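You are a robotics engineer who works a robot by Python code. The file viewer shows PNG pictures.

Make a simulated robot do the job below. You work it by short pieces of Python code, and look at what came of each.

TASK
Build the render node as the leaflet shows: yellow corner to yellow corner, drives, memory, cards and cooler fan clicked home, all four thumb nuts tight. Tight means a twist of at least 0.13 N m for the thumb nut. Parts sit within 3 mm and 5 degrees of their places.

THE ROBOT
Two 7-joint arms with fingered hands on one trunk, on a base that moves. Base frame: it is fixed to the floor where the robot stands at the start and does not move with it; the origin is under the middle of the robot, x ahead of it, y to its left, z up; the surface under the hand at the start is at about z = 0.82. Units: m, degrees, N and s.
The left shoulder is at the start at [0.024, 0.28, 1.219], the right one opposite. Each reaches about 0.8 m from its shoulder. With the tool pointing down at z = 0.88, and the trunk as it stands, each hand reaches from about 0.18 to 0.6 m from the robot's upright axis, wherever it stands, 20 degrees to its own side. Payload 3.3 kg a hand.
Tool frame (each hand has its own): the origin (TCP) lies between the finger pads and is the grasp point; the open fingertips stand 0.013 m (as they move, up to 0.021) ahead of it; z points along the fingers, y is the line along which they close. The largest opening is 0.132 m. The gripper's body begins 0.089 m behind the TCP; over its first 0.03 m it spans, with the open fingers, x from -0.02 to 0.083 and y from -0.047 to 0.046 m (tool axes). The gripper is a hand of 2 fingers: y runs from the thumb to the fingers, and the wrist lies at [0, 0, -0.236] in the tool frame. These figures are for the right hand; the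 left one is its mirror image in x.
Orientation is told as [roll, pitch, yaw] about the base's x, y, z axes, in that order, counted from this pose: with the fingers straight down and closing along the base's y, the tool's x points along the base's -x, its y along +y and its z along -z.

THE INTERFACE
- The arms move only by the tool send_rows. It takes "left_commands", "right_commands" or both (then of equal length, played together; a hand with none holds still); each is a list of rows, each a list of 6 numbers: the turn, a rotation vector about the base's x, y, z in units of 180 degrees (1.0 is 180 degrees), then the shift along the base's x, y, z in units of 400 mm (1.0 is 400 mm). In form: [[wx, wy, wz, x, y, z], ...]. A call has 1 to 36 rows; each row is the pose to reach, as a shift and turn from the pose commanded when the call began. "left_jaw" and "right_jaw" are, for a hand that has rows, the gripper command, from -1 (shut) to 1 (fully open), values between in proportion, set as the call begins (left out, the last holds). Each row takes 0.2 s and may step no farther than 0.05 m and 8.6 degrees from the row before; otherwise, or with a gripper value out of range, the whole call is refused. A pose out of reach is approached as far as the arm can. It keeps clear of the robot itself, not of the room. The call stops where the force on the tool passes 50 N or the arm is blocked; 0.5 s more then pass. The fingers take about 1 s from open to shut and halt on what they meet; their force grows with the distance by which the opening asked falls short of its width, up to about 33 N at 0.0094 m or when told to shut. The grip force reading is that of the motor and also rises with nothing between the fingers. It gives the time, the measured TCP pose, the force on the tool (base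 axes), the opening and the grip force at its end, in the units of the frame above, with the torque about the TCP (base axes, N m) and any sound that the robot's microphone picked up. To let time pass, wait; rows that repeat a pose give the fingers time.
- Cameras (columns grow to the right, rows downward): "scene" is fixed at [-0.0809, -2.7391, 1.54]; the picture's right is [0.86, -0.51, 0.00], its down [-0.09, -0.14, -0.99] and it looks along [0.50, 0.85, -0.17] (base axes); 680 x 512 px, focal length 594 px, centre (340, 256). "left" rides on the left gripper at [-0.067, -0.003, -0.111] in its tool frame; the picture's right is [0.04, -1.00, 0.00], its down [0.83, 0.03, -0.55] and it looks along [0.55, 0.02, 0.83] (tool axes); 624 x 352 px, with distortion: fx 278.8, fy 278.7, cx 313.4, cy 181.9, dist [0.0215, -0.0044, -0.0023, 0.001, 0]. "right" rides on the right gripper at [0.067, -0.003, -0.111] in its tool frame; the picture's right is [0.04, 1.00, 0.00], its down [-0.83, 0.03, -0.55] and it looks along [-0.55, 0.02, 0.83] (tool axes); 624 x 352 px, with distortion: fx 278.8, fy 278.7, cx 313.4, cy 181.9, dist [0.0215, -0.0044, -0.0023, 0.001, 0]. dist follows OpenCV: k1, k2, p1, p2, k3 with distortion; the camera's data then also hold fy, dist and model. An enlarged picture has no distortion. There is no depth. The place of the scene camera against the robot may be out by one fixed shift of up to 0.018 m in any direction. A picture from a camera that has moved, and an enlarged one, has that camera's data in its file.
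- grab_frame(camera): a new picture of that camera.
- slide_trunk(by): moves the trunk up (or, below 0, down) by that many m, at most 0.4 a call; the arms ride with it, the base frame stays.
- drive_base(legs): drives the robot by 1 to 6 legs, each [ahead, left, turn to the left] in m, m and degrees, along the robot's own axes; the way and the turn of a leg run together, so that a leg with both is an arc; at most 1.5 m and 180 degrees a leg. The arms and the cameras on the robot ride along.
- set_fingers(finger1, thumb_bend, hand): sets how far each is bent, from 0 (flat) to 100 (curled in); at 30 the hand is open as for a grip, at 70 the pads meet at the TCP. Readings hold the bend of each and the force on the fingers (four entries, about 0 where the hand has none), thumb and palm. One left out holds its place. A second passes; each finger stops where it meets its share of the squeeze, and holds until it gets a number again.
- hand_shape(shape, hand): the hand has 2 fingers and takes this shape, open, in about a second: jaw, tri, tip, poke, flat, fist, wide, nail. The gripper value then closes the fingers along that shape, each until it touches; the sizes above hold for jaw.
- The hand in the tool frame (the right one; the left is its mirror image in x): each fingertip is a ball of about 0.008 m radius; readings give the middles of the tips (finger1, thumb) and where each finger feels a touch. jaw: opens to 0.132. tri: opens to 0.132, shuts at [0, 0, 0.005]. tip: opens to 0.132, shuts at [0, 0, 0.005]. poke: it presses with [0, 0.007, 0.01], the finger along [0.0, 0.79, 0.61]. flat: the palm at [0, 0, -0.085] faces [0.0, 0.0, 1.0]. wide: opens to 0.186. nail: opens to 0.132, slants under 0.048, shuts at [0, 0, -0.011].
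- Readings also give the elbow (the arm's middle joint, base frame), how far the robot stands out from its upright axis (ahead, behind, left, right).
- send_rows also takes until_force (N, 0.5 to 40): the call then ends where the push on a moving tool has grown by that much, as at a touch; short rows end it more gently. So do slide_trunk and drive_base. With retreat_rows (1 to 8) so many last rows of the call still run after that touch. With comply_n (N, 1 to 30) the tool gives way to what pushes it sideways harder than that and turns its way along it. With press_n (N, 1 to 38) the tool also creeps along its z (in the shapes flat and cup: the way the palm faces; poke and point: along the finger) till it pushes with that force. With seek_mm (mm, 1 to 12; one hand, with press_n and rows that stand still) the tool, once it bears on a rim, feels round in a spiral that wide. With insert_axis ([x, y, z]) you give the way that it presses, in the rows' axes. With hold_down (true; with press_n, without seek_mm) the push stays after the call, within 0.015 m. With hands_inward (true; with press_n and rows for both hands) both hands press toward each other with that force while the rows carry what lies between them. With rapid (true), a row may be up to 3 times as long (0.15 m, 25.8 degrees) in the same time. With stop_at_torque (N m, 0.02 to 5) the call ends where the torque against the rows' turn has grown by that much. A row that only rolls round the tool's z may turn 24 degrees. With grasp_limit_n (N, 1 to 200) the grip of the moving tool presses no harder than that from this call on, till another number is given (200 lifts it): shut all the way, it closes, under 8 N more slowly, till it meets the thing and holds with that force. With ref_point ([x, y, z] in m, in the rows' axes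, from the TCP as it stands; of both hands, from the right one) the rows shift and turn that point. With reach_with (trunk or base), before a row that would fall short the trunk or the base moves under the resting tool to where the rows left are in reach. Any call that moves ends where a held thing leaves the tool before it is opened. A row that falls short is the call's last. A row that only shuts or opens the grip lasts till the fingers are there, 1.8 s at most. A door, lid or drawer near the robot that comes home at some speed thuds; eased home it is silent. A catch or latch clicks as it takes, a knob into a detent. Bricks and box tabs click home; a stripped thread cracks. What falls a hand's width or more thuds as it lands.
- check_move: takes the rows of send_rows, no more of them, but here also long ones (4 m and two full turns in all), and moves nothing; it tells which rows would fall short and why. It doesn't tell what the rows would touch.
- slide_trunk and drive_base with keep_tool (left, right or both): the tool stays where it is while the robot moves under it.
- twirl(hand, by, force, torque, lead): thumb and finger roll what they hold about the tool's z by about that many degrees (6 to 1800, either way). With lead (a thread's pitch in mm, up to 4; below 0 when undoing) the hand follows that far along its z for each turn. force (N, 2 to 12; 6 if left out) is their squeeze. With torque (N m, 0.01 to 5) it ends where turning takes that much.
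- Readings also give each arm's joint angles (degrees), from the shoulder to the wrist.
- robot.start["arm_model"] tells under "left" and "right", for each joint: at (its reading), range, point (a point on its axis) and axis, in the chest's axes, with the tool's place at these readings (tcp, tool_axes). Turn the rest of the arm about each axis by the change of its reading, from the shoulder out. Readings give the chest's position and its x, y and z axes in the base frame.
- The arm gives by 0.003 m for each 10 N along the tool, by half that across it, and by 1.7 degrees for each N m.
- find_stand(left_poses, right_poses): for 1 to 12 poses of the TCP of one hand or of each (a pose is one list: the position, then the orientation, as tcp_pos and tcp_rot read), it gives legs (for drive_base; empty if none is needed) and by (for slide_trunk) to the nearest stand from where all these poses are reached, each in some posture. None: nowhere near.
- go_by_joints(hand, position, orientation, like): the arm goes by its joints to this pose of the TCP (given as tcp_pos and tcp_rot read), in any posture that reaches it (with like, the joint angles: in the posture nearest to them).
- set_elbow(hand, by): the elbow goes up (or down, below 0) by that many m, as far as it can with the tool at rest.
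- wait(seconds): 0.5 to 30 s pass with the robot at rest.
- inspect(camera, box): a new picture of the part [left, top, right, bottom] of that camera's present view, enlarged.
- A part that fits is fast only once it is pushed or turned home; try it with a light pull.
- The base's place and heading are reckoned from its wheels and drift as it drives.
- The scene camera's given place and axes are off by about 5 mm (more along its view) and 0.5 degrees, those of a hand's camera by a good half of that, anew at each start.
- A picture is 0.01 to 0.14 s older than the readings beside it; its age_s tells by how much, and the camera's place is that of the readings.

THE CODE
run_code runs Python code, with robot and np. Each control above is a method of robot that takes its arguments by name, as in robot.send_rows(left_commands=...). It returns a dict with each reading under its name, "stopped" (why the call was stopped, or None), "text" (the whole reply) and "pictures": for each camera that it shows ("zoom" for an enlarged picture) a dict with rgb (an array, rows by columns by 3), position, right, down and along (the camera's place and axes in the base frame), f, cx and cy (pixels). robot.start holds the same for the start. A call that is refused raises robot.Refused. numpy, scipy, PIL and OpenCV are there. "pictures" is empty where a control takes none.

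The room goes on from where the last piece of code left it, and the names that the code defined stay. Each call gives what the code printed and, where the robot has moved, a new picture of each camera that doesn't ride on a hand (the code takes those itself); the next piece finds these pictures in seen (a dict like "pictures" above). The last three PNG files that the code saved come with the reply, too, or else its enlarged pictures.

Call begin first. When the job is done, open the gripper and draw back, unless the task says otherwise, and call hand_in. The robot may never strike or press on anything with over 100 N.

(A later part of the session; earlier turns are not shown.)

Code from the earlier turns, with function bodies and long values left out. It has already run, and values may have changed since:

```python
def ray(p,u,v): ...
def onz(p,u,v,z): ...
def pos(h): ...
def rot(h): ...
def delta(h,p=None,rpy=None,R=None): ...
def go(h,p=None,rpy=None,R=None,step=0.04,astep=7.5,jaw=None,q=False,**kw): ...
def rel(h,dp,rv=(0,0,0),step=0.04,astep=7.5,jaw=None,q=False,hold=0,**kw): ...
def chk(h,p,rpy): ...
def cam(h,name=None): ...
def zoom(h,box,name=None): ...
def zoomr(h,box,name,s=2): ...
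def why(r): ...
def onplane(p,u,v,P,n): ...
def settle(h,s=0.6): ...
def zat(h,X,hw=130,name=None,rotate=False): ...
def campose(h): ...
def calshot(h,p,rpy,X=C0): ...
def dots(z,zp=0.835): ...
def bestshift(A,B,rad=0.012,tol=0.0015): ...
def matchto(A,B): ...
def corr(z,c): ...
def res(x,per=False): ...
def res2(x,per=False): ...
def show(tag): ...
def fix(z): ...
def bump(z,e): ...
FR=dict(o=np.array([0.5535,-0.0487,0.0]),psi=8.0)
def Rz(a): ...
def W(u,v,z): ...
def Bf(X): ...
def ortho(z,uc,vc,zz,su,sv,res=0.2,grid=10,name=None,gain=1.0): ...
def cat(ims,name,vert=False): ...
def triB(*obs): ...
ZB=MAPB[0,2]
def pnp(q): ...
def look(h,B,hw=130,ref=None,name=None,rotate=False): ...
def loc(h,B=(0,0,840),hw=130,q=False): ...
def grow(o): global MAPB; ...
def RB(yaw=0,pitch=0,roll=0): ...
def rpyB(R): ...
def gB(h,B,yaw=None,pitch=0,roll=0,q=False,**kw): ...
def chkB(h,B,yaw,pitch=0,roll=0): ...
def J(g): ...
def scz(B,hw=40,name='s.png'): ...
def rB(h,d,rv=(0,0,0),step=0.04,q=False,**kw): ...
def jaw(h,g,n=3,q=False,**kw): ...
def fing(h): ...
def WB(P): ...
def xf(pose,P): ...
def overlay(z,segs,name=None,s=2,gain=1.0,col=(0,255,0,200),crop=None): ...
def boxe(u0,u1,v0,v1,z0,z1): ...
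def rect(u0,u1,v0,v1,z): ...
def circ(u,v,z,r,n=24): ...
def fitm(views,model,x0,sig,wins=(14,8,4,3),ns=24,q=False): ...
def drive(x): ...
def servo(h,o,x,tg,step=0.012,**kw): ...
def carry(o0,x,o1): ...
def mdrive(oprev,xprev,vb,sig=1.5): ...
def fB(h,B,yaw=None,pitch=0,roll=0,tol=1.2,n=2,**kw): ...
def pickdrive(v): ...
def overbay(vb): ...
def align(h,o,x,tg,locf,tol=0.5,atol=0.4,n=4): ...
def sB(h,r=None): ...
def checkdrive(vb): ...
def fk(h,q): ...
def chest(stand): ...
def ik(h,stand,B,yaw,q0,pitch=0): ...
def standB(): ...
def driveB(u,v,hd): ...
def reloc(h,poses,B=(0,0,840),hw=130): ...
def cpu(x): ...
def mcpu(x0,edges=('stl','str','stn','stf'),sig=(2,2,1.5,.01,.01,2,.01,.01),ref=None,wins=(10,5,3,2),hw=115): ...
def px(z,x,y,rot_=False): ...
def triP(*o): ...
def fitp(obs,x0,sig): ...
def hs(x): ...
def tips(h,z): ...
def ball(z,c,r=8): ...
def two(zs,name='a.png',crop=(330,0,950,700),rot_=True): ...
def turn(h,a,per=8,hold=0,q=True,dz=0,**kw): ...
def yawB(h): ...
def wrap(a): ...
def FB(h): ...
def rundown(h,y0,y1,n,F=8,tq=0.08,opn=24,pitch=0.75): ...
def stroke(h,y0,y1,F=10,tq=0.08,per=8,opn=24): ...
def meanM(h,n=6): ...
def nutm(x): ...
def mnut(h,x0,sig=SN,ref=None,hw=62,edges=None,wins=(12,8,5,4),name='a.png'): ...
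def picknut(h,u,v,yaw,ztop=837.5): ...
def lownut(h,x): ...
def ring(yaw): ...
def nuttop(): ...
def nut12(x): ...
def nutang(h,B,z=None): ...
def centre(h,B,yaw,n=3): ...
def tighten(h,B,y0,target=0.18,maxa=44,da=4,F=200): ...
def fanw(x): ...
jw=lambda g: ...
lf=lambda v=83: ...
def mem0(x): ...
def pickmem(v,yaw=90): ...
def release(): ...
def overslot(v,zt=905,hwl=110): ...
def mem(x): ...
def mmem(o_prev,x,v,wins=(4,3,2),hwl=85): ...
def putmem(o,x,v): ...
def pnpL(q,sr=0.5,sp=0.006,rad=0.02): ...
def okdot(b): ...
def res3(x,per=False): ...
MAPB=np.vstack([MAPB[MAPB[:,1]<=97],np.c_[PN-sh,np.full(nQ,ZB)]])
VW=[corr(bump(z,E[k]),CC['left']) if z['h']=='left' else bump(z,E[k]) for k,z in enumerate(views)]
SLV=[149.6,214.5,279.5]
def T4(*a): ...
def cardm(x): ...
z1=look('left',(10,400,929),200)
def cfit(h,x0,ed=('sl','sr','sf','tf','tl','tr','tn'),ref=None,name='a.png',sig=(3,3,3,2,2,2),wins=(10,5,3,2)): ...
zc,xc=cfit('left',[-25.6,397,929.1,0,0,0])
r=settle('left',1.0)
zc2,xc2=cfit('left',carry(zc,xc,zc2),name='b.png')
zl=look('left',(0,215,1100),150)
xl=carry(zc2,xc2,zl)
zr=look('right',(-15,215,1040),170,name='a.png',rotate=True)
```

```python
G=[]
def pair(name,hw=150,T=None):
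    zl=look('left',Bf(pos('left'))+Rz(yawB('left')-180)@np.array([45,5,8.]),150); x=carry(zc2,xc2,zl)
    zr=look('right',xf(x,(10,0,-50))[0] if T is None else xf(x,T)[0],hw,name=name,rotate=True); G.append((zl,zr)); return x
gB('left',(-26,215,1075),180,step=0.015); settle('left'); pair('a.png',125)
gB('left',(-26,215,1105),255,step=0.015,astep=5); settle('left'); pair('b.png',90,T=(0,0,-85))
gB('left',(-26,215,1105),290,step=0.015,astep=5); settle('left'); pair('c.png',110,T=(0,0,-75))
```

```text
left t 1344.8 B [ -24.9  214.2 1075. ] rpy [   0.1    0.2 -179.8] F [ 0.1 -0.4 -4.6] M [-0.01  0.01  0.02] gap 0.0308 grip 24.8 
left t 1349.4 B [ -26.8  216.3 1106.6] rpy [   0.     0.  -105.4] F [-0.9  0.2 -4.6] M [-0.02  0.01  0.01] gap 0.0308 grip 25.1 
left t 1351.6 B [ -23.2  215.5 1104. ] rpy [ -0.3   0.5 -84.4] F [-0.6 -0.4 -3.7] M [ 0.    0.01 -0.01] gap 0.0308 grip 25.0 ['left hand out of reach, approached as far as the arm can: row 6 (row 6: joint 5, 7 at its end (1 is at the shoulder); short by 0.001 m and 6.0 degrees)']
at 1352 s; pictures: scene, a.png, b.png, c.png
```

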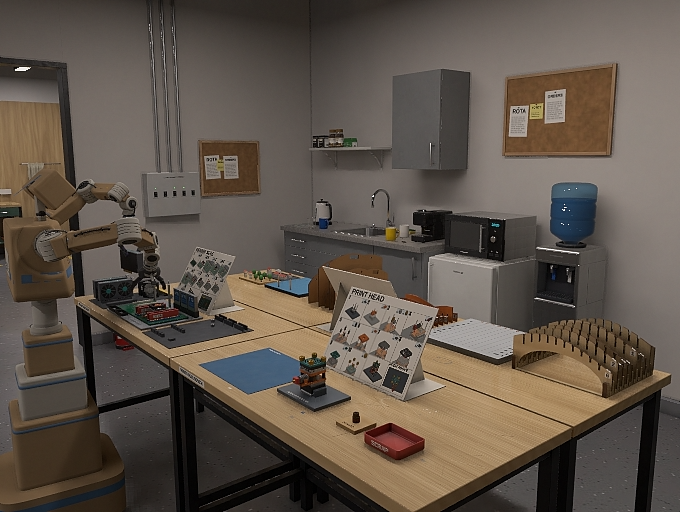

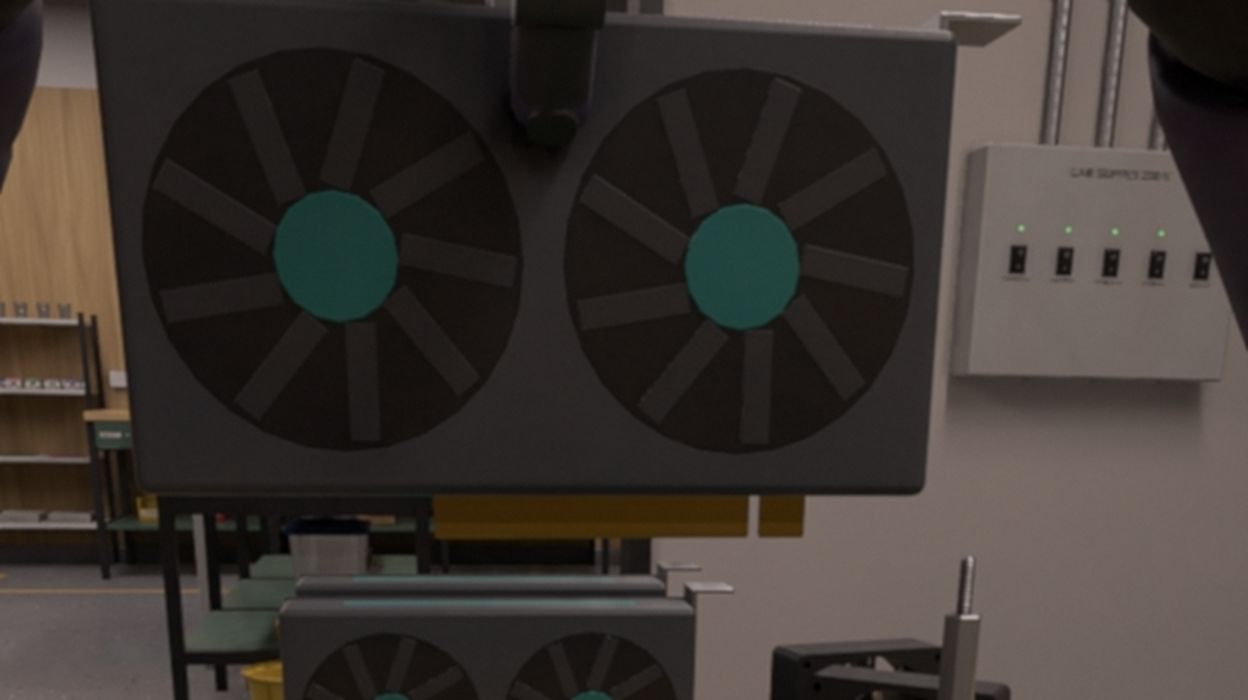

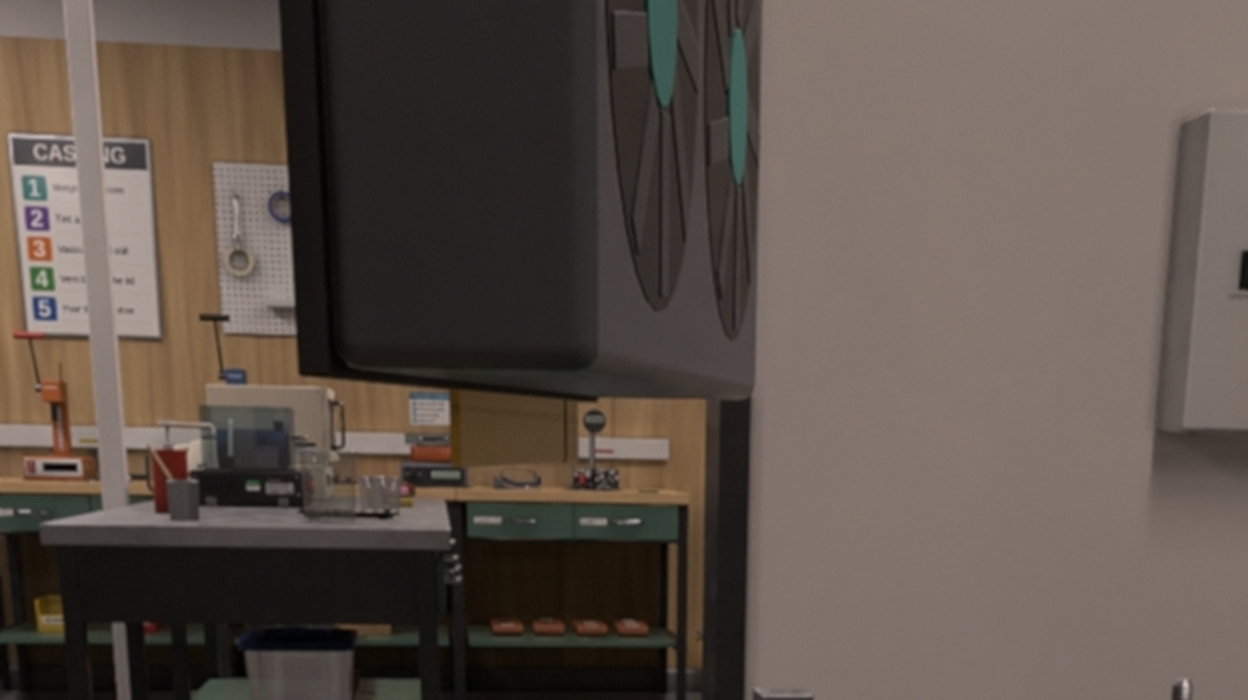

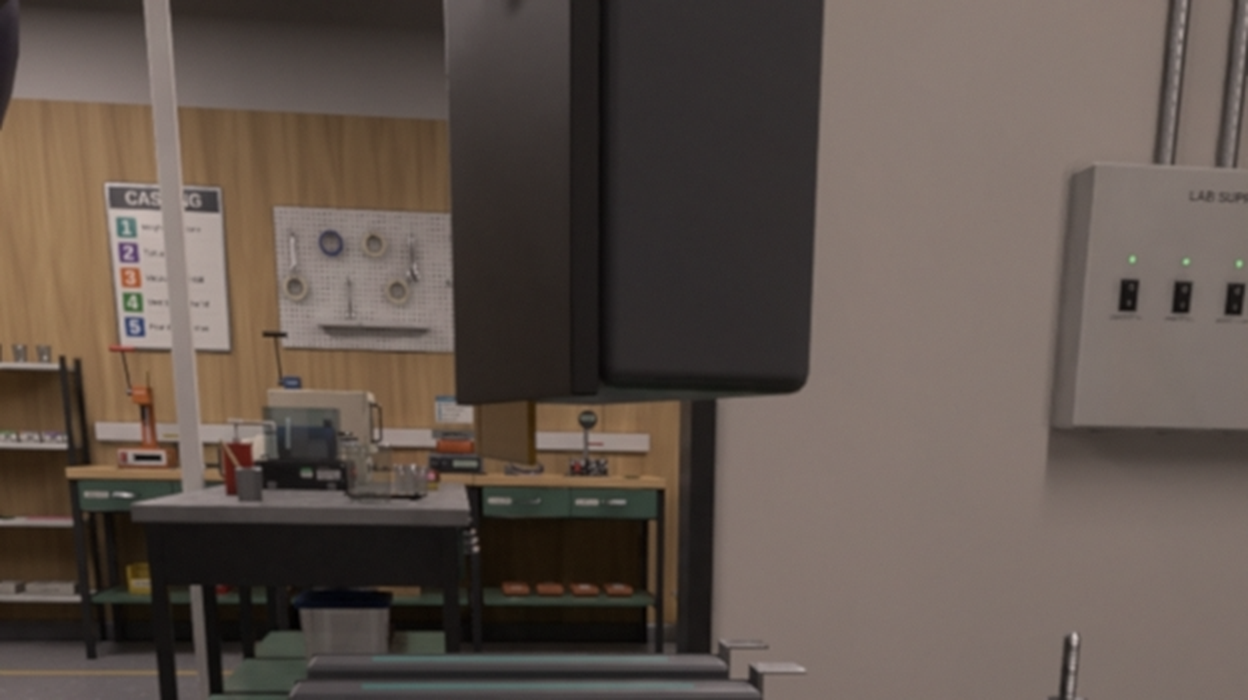

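```python
def rehome(z,o_from,o_to):
    """move a picture's camera as if the hand at o_from stood at o_to"""
    Rr=o_to['R']@o_from['R'].T; q=dict(z); q['position']=o_to['tcp']+Rr@(np.array(z['position'])-o_from['tcp'])
    for k in ('right','down','along'): q[k]=Rr@np.array(z[k])
    return q
o0={'tcp':W(0,0,1000),'R':RB(180)}
H=[rehome(zr_,zl_,o0) for zl_,zr_ in G]; H0=rehome(zr,zl,o0); HL=rehome(G[0][0],G[0][0],o0)
def T5(*a): return triP(*[px(z,x,y,True) for z,x,y in a])
print('conn near',T5((H[0],435,539),(H0,499,345),(H[1],455,465),(H[2],531.5,463)))
print('conn far',T5((H[0],803,536),(H0,772,346),(H[1],576,461),(H[2],478,458)))
print('hub2',T5((H[0],742,266),(H0,727,137),(H[1],738,105)))
print('pcb NBL',T5((H[1],300,373),(H[2],573,395)))
print('pcb NBR',T5((H[1],330,375),(H[2],598,394)))
print(carry(zc2,xc2,o0))
def ray_plane(z,x,y,v):
    o,d=ray(*px(z,x,y,True)); o=Bf(o); d=Rz(FR['psi']).T@d; return (o+d*(v-o[1])/d[1]).round(2)
for n,x_,y_,v in [('hub1',336,256,-18.5),('hub2',742,266,-18.5),('cn',435,539,14),('cf',803,536,14),('notch',753,537,14),('botN',150,492,-17),('botF',915,494,-17),('topF',945,30,-17),('topM',660,15,-17),('edgeN',115,250,-17),('edgeF',940,250,-17),('tab',1021,16,-4)]: print(n,ray_plane(H[0],x_,y_,v))
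```

```text
conn near (array([-23.28,  15.47, 905.22]), [0.49, 0.26, 0.74, 0.69])
conn far (array([ 65.27,  15.13, 905.57]), [0.7, 0.75, 0.98, 1.02])
hub2 (array([ 40.11, -18.83, 963.55]), [0.45, 0.08, 0.47])
pcb NBL (array([-80.96,  18.3 , 915.79]), [0.31, 0.31])
pcb NBR (array([-80.82,  14.67, 915.84]), [0.52, 0.52])
[   2.7977   -2.883  1006.1495    0.2588   -1.8426   -0.0361]
hub1 [-41.65 -18.5  963.48]
hub2 [ 40.06 -18.5  964.  ]
cn [-23.78  14.   905.46]
cf [ 64.71  14.   906.34]
notch [ 52.29  14.   906.08]
botN [-81.17 -17.   917.95]
botF [ 81.31 -17.   918.61]
topF [  80.23  -17.   1009.14]
topM [  22.28  -17.   1008.84]
edgeN [-83.59 -17.   963.43]
edgeF [ 82.74 -17.   968.45]
tab [ 101.18   -4.   1015.52]
at 1352 s; pictures: none, as the robot has not moved
```

```python
CE={'sl':[(-60,3.9,0),(60,3.9,0)],'sr':[(-60,-3.9,0),(60,-3.9,0)],'sf':[(60,-3.9,0),(60,3.9,0)],'sn':[(-60,-3.9,0),(-60,3.9,0)],
    'tf':[(102,-1.2,5.3),(102,20,5.3)],'tl':[(84.3,20,5.3),(102,20,5.3)],'tr':[(84.3,-1.2,5.3),(102,-1.2,5.3)],
    'cb':[(-22.9,16.8,-104),(65.7,16.8,-104)],'cn':[(-22.9,16.8,-104),(-22.9,16.8,-96)],'cf':[(65.7,16.8,-104),(65.7,16.8,-96)],
    'pl':[(-82.5,19.6,-93.5),(-82.5,19.6,-2)],'pr':[(-82.5,16,-93.5),(-82.5,16,-2)],'pfl':[(82.5,19.6,-93.5),(82.5,19.6,-2)]}
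HUB=[]
for k,uh in enumerate((-40.8,40.8)):
    for i in range(12):
        a0,a1=np.radians([30*i+8,30*i+22]); n='h%d_%d'%(k,i); HUB.append(n)
        CE[n]=[(uh+12.55*np.cos(a),-16.6,-45.5+12.55*np.sin(a)) for a in (a0,a1)]
def cardm(x): return {k:xf(x,v) for k,v in CE.items()}
xa=fitm([(HL,['sl','sr','sf']),(H[0],HUB)],cardm,[0,-2.2,1009.3,0,0,0],[2,2,2,1,1,1],wins=(8,4,3),ns=6,q=True); print(xa.round(2))
overlay(H[0],list(cardm(xa).values()),'a.png',gain=1.5)
for k,e in ((1,['pl']),(2,['pl','pr','pfl'])):
    xb=fitm([(H[k],e)],cardm,xa,[1,2,.1,2,.1,.2],wins=(8,4,3))
overlay(H[1],list(cardm(xa).values()),'b.png',gain=1.8); overlay(H[2],list(cardm(xa).values()),'c.png',gain=1.8)
```

```text
[  -0.55   -1.93 1010.31    4.13   -0.15   -0.35]
fit [  -0.5    -2.58 1010.31    4.94   -0.15   -0.35] pl:6/0.1
fit [  -0.45    1.53 1010.31   -0.2    -0.15   -1.27] pr:13/0.1 pfl:21/0.0
at 1352 s; pictures: a.png, b.png, c.png
```

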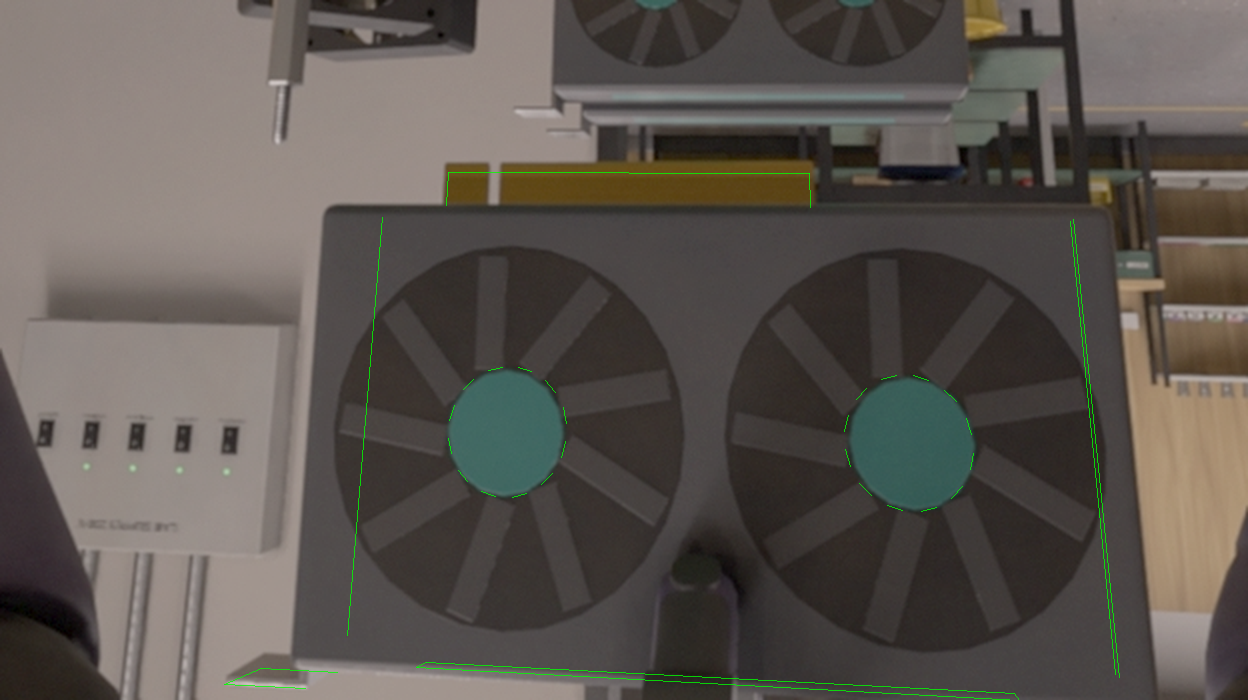

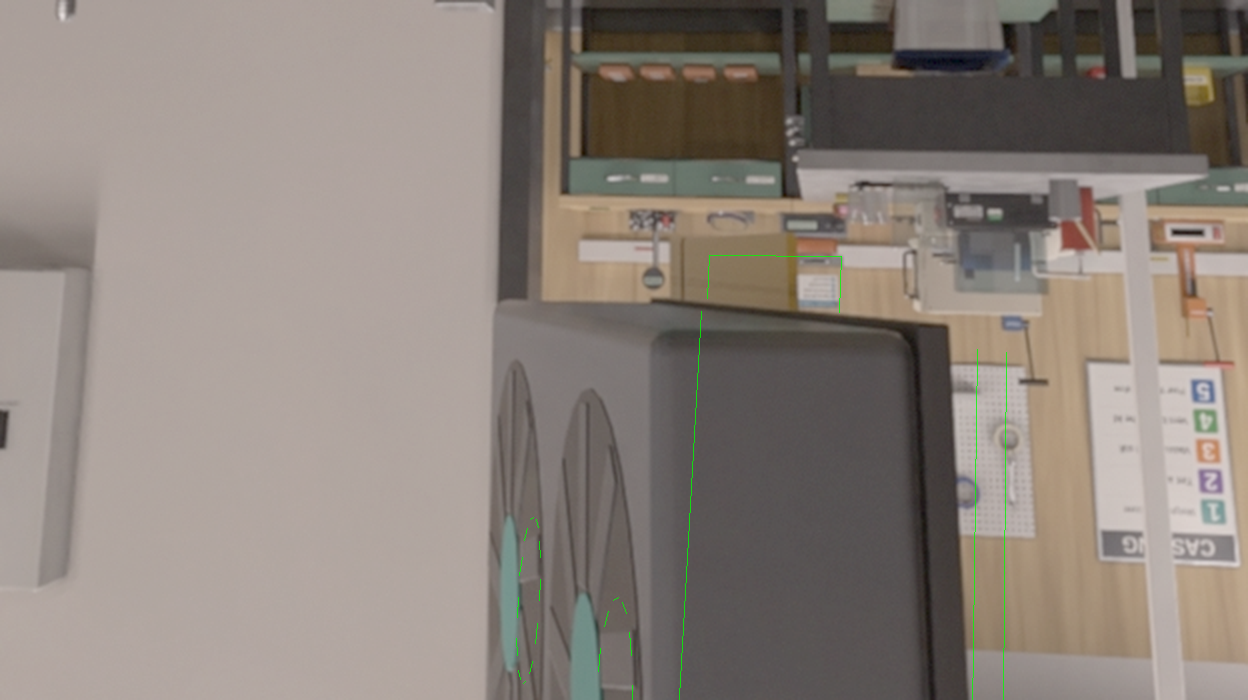

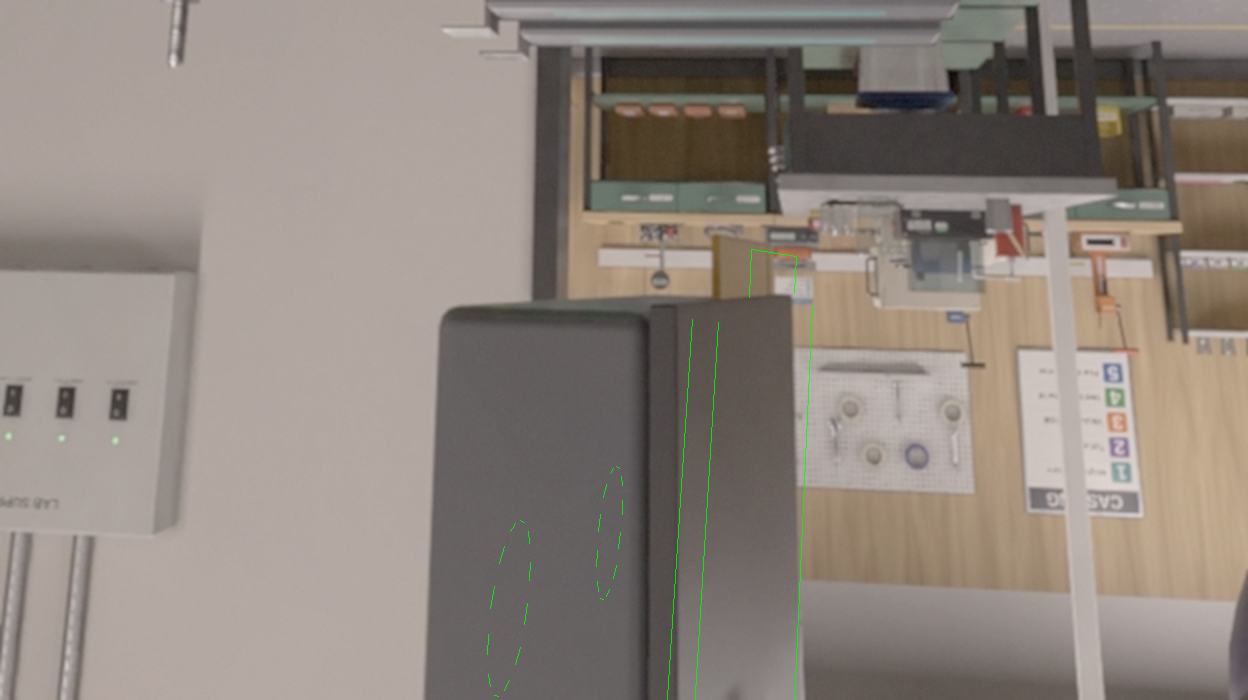

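```python
for k,uh in enumerate((-40.8,40.8)):
    for i in range(12):
        a0,a1=np.radians([30*i+8,30*i+22]); CE['h%d_%d'%(k,i)]=[(uh+12.25*np.cos(a),-16.6,-45.5+12.25*np.sin(a)) for a in (a0,a1)]
CE['pl']=[(-81.5,19.8,-92),(-81.5,19.8,-35)]; CE['pr']=[(-81.5,16.2,-92),(-81.5,16.2,-35)]; CE['pfl']=[(82.5,19.8,-92),(82.5,19.8,-2)]
CE['srn']=[(-80,-15.7,-88),(-80,-15.7,-35)]; CE['srf']=[(80,-15.7,-88),(80,-15.7,-35)]
xa=fitm([(HL,['sl','sr','sf']),(H[0],HUB+['cb']),(H[1],['pl','srf']),(H[2],['pl','pfl','srn'])],cardm,[0,-2.2,1009.3,0.3,-0.2,-0.3],[2,2,2,1,1,1],wins=(6,4,3),ns=8); print(xa.round(2))
for k,e in ((1,['pl','srf']),(2,['pl','pfl','srn'])):
    xb=fitm([(H[k],e)],cardm,xa,[1,2,.1,2,.1,.2],wins=(6,4,3))
cat([overlay(H[k],list(cardm(xa).values()),gain=1.8,crop=(400,150,1100,700)) for k in (1,2)],'b.png')
overlay(H[0],list(cardm(xa).values()),'a.png',gain=1.5)
```

```text
fit [  -0.89   -1.9  1009.3     0.31   -0.31   -0.47] sl:5/0.3 sr:5/-0.5 sf:8/-3.0 h0_0:8/0.8 h0_1:8/0.9 h0_2:8/0.7 h0_3:8/0.5 h0_4:8/0.1 h0_5:8/0.5 h0_6:8/0.3 h0_7:8/0.1 h0_8:8/0.5 h0_9:8/1.0 h0_10:8/0.7 h0_11:8/0.9 h1_0:8/0.5 h1_1:8/0.7 h1_2:8/0.9 h1_3:8/1.0 h1_4:8/0.7 h1_5:8/0.8 h1_6:8/0.8 h1_7:8/0.3 h1_8:8/0.5 h1_9:8/0.9 h1_10:8/0.2 h1_11:8/0.2 cb:8/0.4 pl:5/-2.5 srf:8/-0.4 pl:7/0.3 pfl:7/3.0 srn:7/0.0
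[  -0.89   -1.9  1009.3     0.31   -0.31   -0.47]
fit [  -0.72   -1.64 1009.3    -0.26   -0.32   -0.37] pl:16/-0.0 srf:24/0.0
fit [  -1.79   -0.31 1009.3    -0.25   -0.31   -0.  ] pl:21/0.0 pfl:23/0.0 srn:22/-0.0
at 1352 s; pictures: b.png, a.png
```

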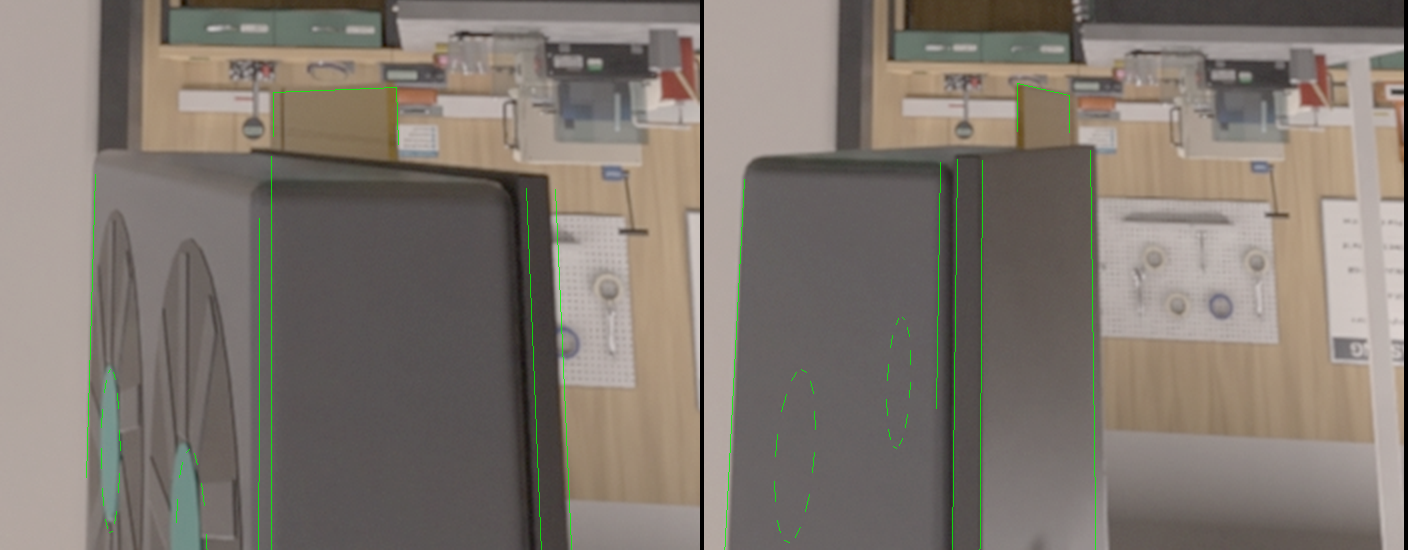

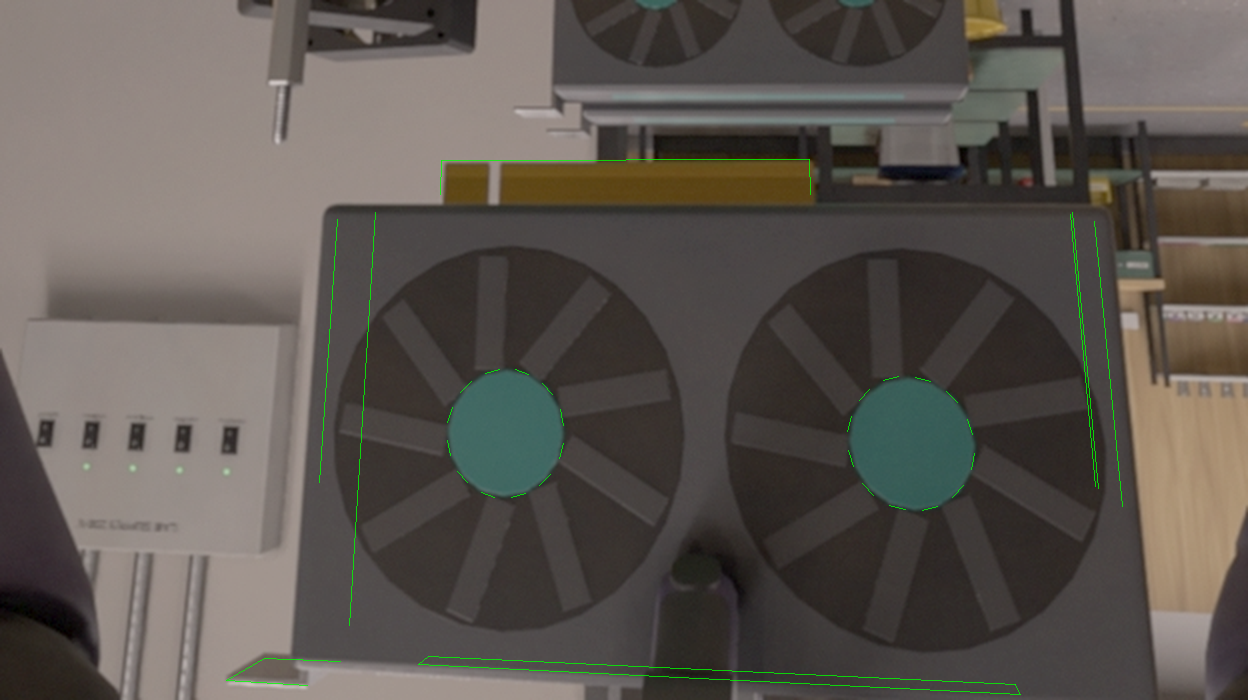

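```python
CE['cb']=[(-23.4,16.8,-103.8),(65.2,16.8,-103.8)]; CE['cn']=[(-23.4,16.8,-103.8),(-23.4,16.8,-96)]; CE['cf']=[(65.2,16.8,-103.8),(65.2,16.8,-96)]
XH=np.array([-0.7,-1.9,1009.3,0.1,-0.3,-0.35])
gB('left',(-26,215,1090),180,step=0.015,astep=5,q=True)
gB('right',(-45,-40,975),75,-35,q=True)
gB('left',(-15,150,1010),180,step=0.015); settle('left')
p=cam('left','b.png')
ol=loc('left',(30,215,840),170)
overlay(ol,[circ(m[0],m[1],ZB,2,8) for m in MAPB],'a.png')
zr2=look('right',(30,150,890),170,name='c.png',rotate=True)
```

```text
left t 1359.4 B [ -13.2  150.4 1009.6] rpy [  0.1  -0.2 179.9] F [ 0.2  0.2 -4.5] M [-0.01  0.01  0.03] gap 0.0307 grip 25.2 
pnp n 21 rms 0.11 e [-0.25  0.61 -0.01] [ 0.01 -0.03 -0.09] tcpB [ -14.14  150.34 1009.63] rpy [  0.1   -0.15 179.8 ]
at 1360 s; pictures: scene, b.png, a.png, c.png
```

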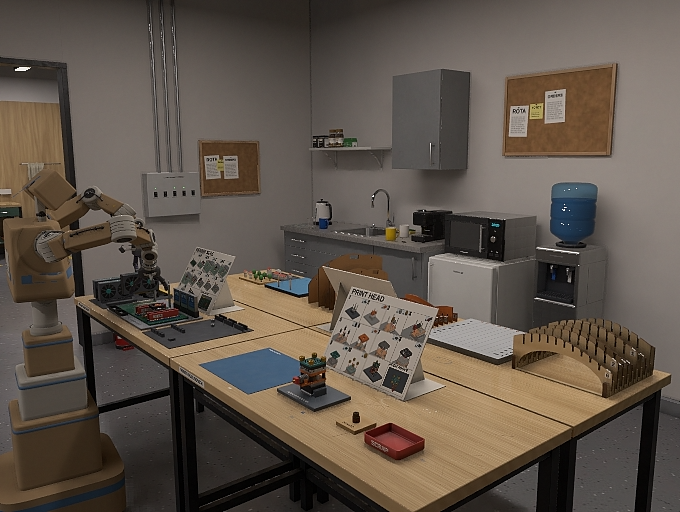

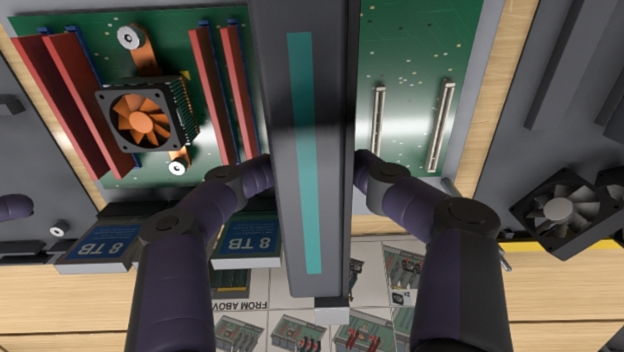

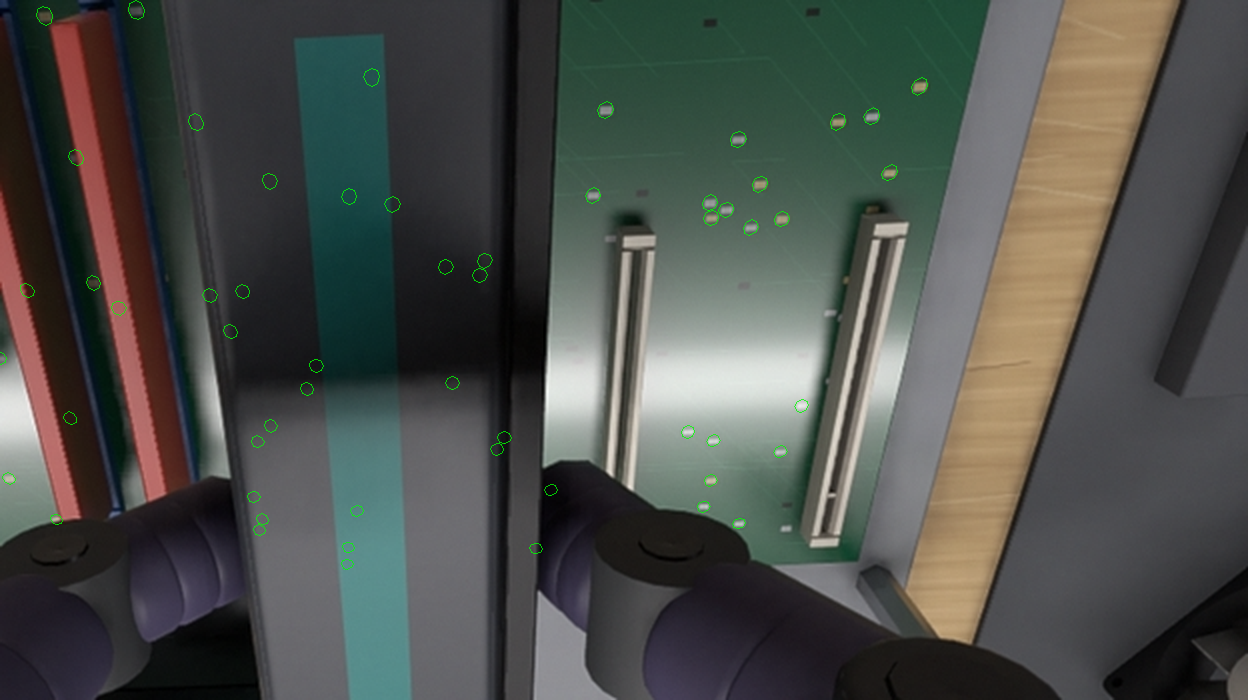

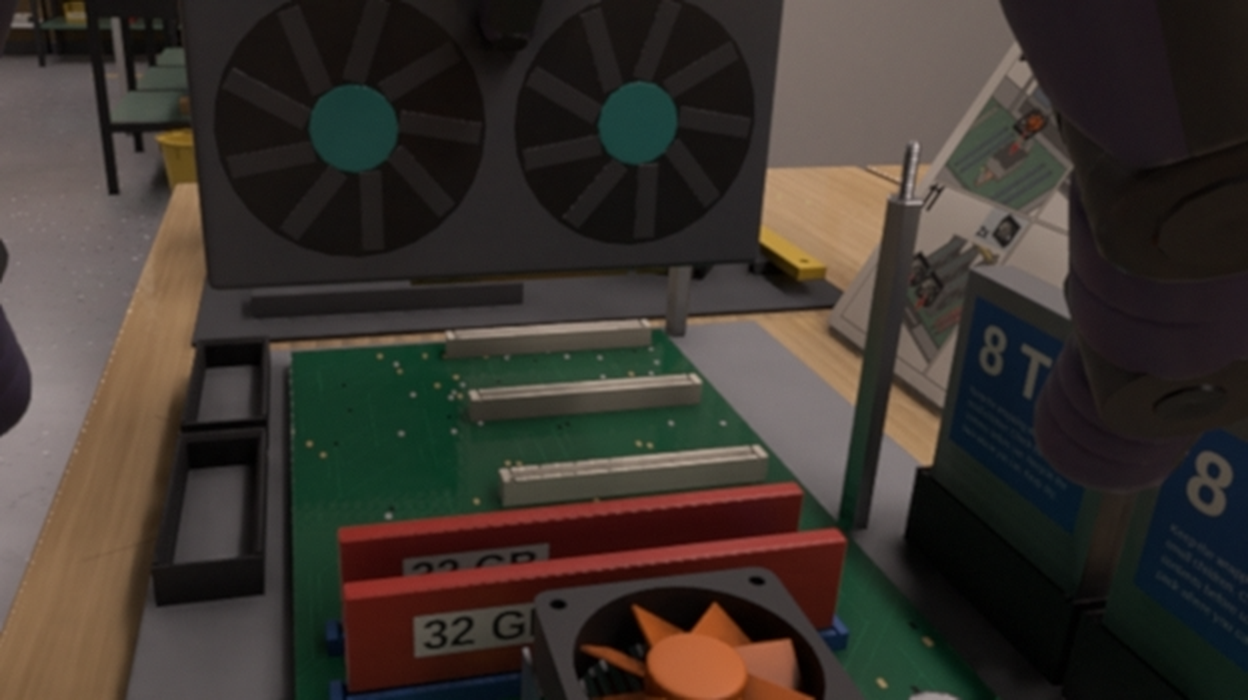

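```python
print('post1 tip',triP(px(zr,1153,491,True),px(zr2,913,142,True)),'sh',triP(px(zr,1143,562,True),px(zr2,905,202,True)))
print('base1',Bf(onz(*px(zr2,853,524,True),0.832)),'base2',Bf(onz(*px(zr2,676,333,True),0.832)))
for k in (9,10,12,4): 
    pass
cat([ortho(VW[k],115,v,832,40,40,0.12,5) for k,v in ((9,305),(12,305),(10,125),(12,125))],'b.png')
xk=carry(o0,XH,ol); print(xk.round(2))
def locL(): 
    p=Bf(pos('left')); return loc('left',(p[0]+10,p[1]+70,840),190)
tg=[18.8,SLV[0]-16.8,849.5+103.8+16]
ol,xk=align('left',ol,xk,[0,tg[1],tg[2]],locL,n=1)
zr3=look('right',(30,130,900),170); xr=fitm([(zr3,HUB)],cardm,xk,[3,.01,3,.01,2,.01],wins=(6,4,3),ns=6,q=True); print('right cam',xr.round(2)); overlay(zr3,list(cardm(xr).values()),'a.png')
```

```text
post1 tip (array([121.87, 138.79, 965.  ]), [0.18, 0.18]) sh (array([117.22, 131.04, 947.47]), [0.02, 0.02])
base1 [112.6703 124.0327 832.    ] base2 [113.5714 307.0951 832.    ]
[ -14.82  148.46 1018.94   -0.01   -0.15   -0.55]
move [ 14.78 -15.65 -49.64] [0.01 0.15 0.55]
pnp n 22 rms 0.08 e [-0.62  0.75  0.23] [-0.01 -0.02  0.03] tcpB [ -0.27 134.42 961.19] rpy [   0.12    0.08 -179.74]
  part [ -0.97 132.54 970.49  -0.02  -0.38  -0.09]
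right cam [ -1.65 132.54 970.65  -0.02  -0.49  -0.09]
at 1363 s; pictures: scene, b.png, a.png
```

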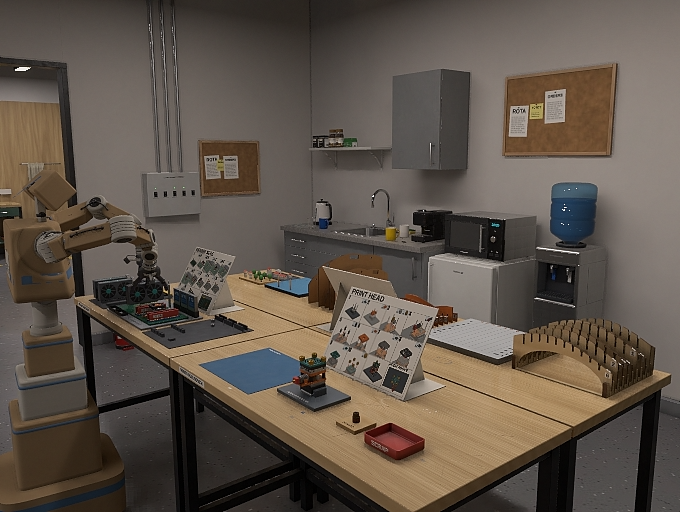

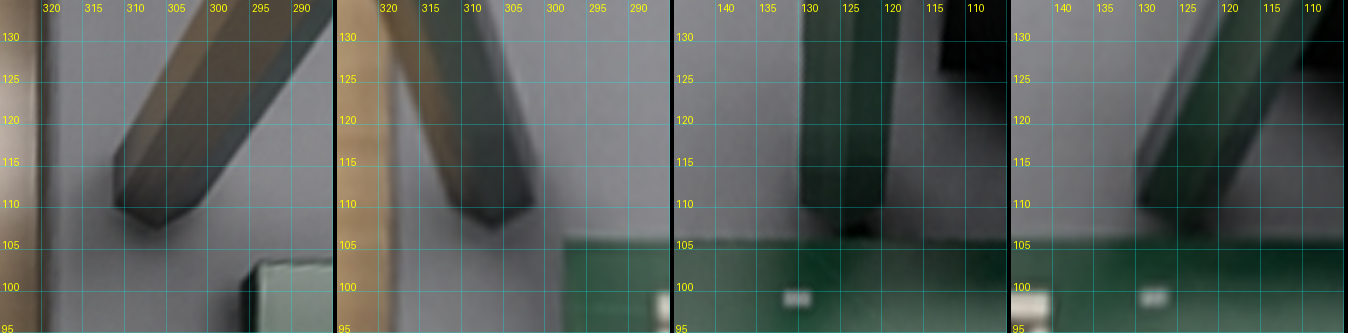

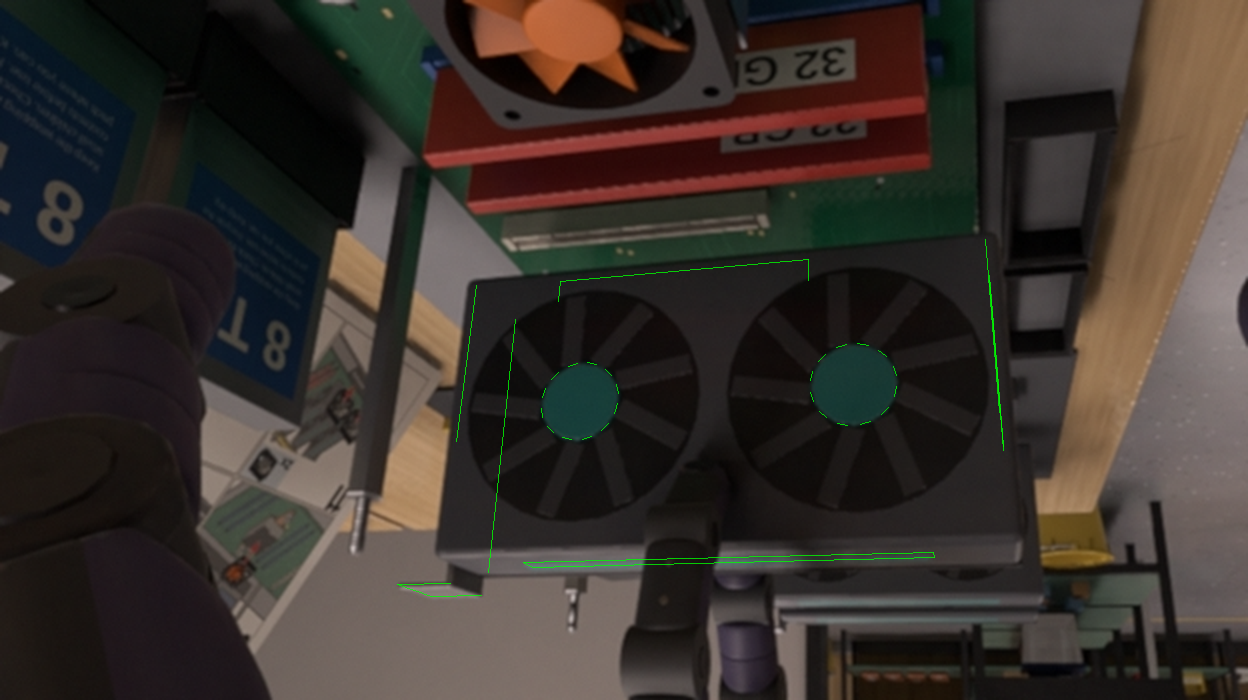

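```python
xk[0]-=0.3; xk[4]-=0.1
ol,xk=align('left',ol,xk,[18.8,SLV[0]-16.8,849.5+103.8+12],locL,n=1)
ol,xk=align('left',ol,xk,[18.8,SLV[0]-16.8,849.5+103.8+4],locL,tol=0.4,atol=0.3,n=5)
zr3=look('right',(30,130,900),170); xr=fitm([(zr3,HUB)],cardm,xk,[3,.01,3,.01,2,.01],wins=(6,4,3),ns=6,q=True); print('right cam',xr.round(2)); overlay(zr3,list(cardm(xr).values()),'a.png')
print(xf(xk,CE['cb']).round(2))
```

```text
move [19.99  0.27 -5.2 ] [0.02 0.48 0.09]
pnp n 21 rms 0.08 e [-0.39  0.8  -0.34] [-0.02 -0.01  0.01] tcpB [ 20.25 132.96 954.16] rpy [  -0.03   -0.31 -179.43]
  part [ 19.32 131.05 963.46   0.13  -0.09   0.22]
move [-0.52  1.72 -6.17] [-0.13  0.09 -0.22]
pnp n 20 rms 0.06 e [-0.26  0.24  0.9 ] [ 0.01  0.01 -0.06] tcpB [ 19.06 135.15 948.51] rpy [   0.21   -0.69 -179.42]
  part [ 18.19 133.28 957.83  -0.11   0.29   0.23]
move [ 0.56 -0.39 -0.44] [ 0.1  -0.25 -0.19]
pnp n 21 rms 0.07 e [-0.27 -0.17  0.13] [-0.   -0.02 -0.01] tcpB [ 19.92 135.58 948.22] rpy [  -0.21   -0.44 -179.96]
  part [ 19.   133.64 957.52   0.3    0.04  -0.31]
move [-0.17 -0.76 -0.2 ] [-0.26 -0.03  0.26]
pnp n 21 rms 0.07 e [-0.9   0.06  0.36] [-0.    0.02 -0.06] tcpB [ 19.11 134.53 948.57] rpy [   0.41   -0.38 -179.46]
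  part [ 18.18 132.69 957.89  -0.31  -0.02   0.19]
move [ 0.53  0.13 -0.49] [ 0.26  0.02 -0.16]
pnp n 21 rms 0.08 e [-0.88 -0.19  0.16] [-0.01  0.02 -0.09] tcpB [ 20.63 135.32 948.51] rpy [   0.4    -0.34 -179.47]
  part [ 19.7  133.48 957.83  -0.3   -0.06   0.18]
move [-0.77 -0.54 -0.45] [ 0.26  0.05 -0.16]
pnp n 21 rms 0.08 e [ 0.01 -0.16  0.1 ] [-0.02 -0.01  0.01] tcpB [ 19.6  134.21 948.34] rpy [  -0.08   -0.11 -180.  ]
  part [ 18.62 132.3  957.64   0.18  -0.29  -0.35]
right cam [ 18.29 132.3  957.73   0.18  -0.41  -0.35]
[[ -4.16 149.57 853.78]
 [ 84.44 149.03 854.22]]
at 1372 s; pictures: scene, a.png
```

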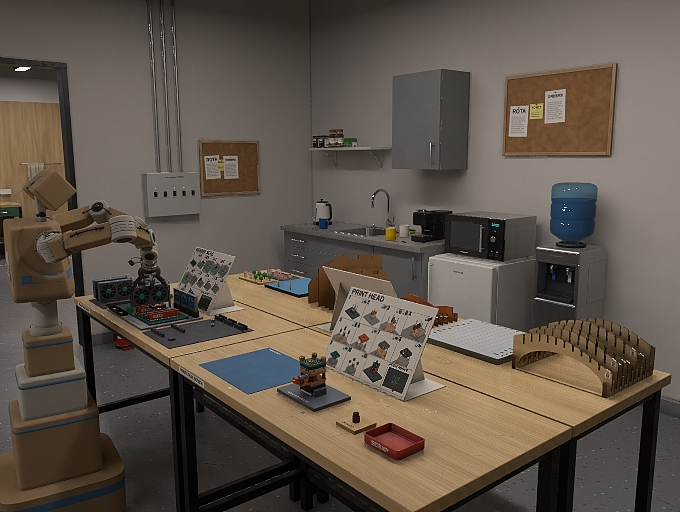

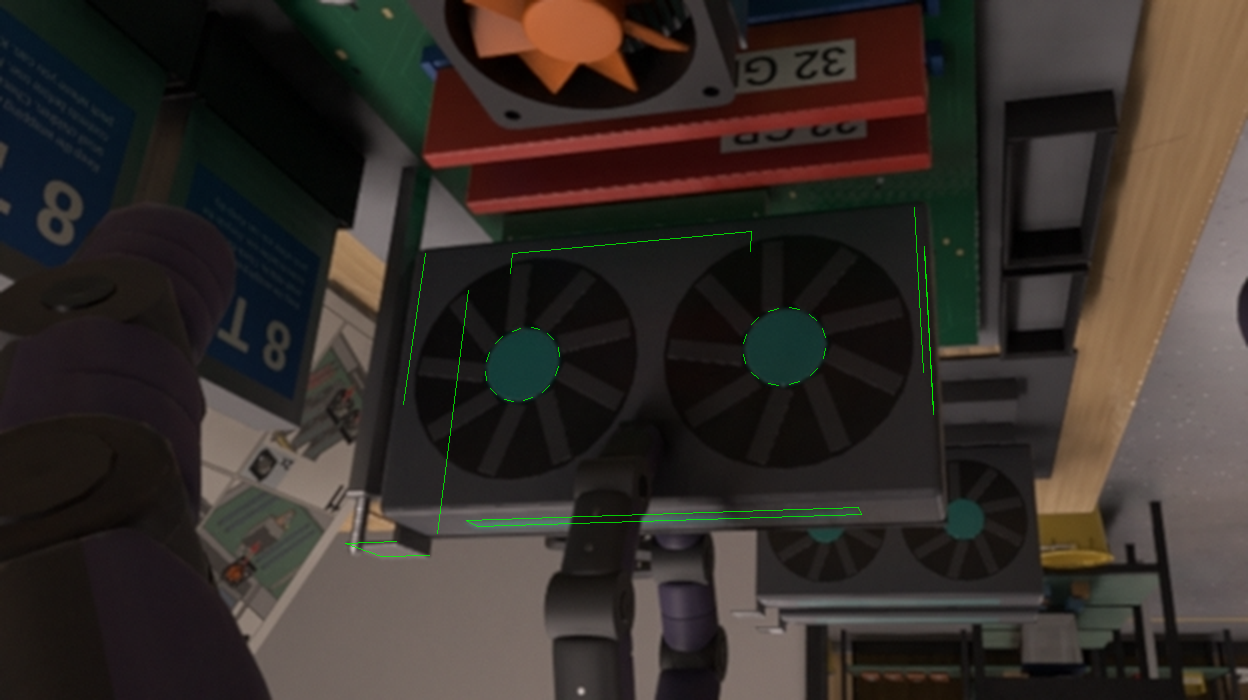

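```python
r=rB('left',(0,0.2,-13),step=0.0012,until_force=8); why(r); r=settle('left',0.8); print(r['left_mean force'],r['left_moment'])
o2=locL(); xk2=carry(ol,xk,o2); print(xk2.round(2), xf(xk2,CE['cb']).round(2))
zr3=look('right',(30,130,900),170); xr=fitm([(zr3,HUB)],cardm,xk2,[3,.01,3,.01,2,.01],wins=(6,4,3),ns=6,q=True); print('right cam',xr.round(2)); overlay(zr3,list(cardm(xr).values()),'a.png')
```

```text
left t 1374.6 B [ 21.2 136.2 936.1] rpy [   0.    -0.5 -180. ] F [ 0.3 -0.8 -4. ] M [-0.05  0.01  0.  ] gap 0.0307 grip 25.2 
["left joints allow a turn about the tool's z of: [40.0, -110.0]"]
[0.31, -0.52, -4.07] [-0.05, -0.04, 0.01]
pnp n 21 rms 0.08 e [-0.7   0.05  0.96] [ 0.01 -0.03 -0.02] tcpB [ 19.53 136.12 936.31] rpy [  -0.11   -0.46 -179.97]
[ 18.61 134.21 945.62   0.2    0.06  -0.32] [[ -4.81 151.51 841.9 ]
 [ 83.79 151.01 841.81]]
right cam [ 18.26 134.21 945.64   0.2   -0.15  -0.32]
at 1375 s; pictures: scene, a.png
```

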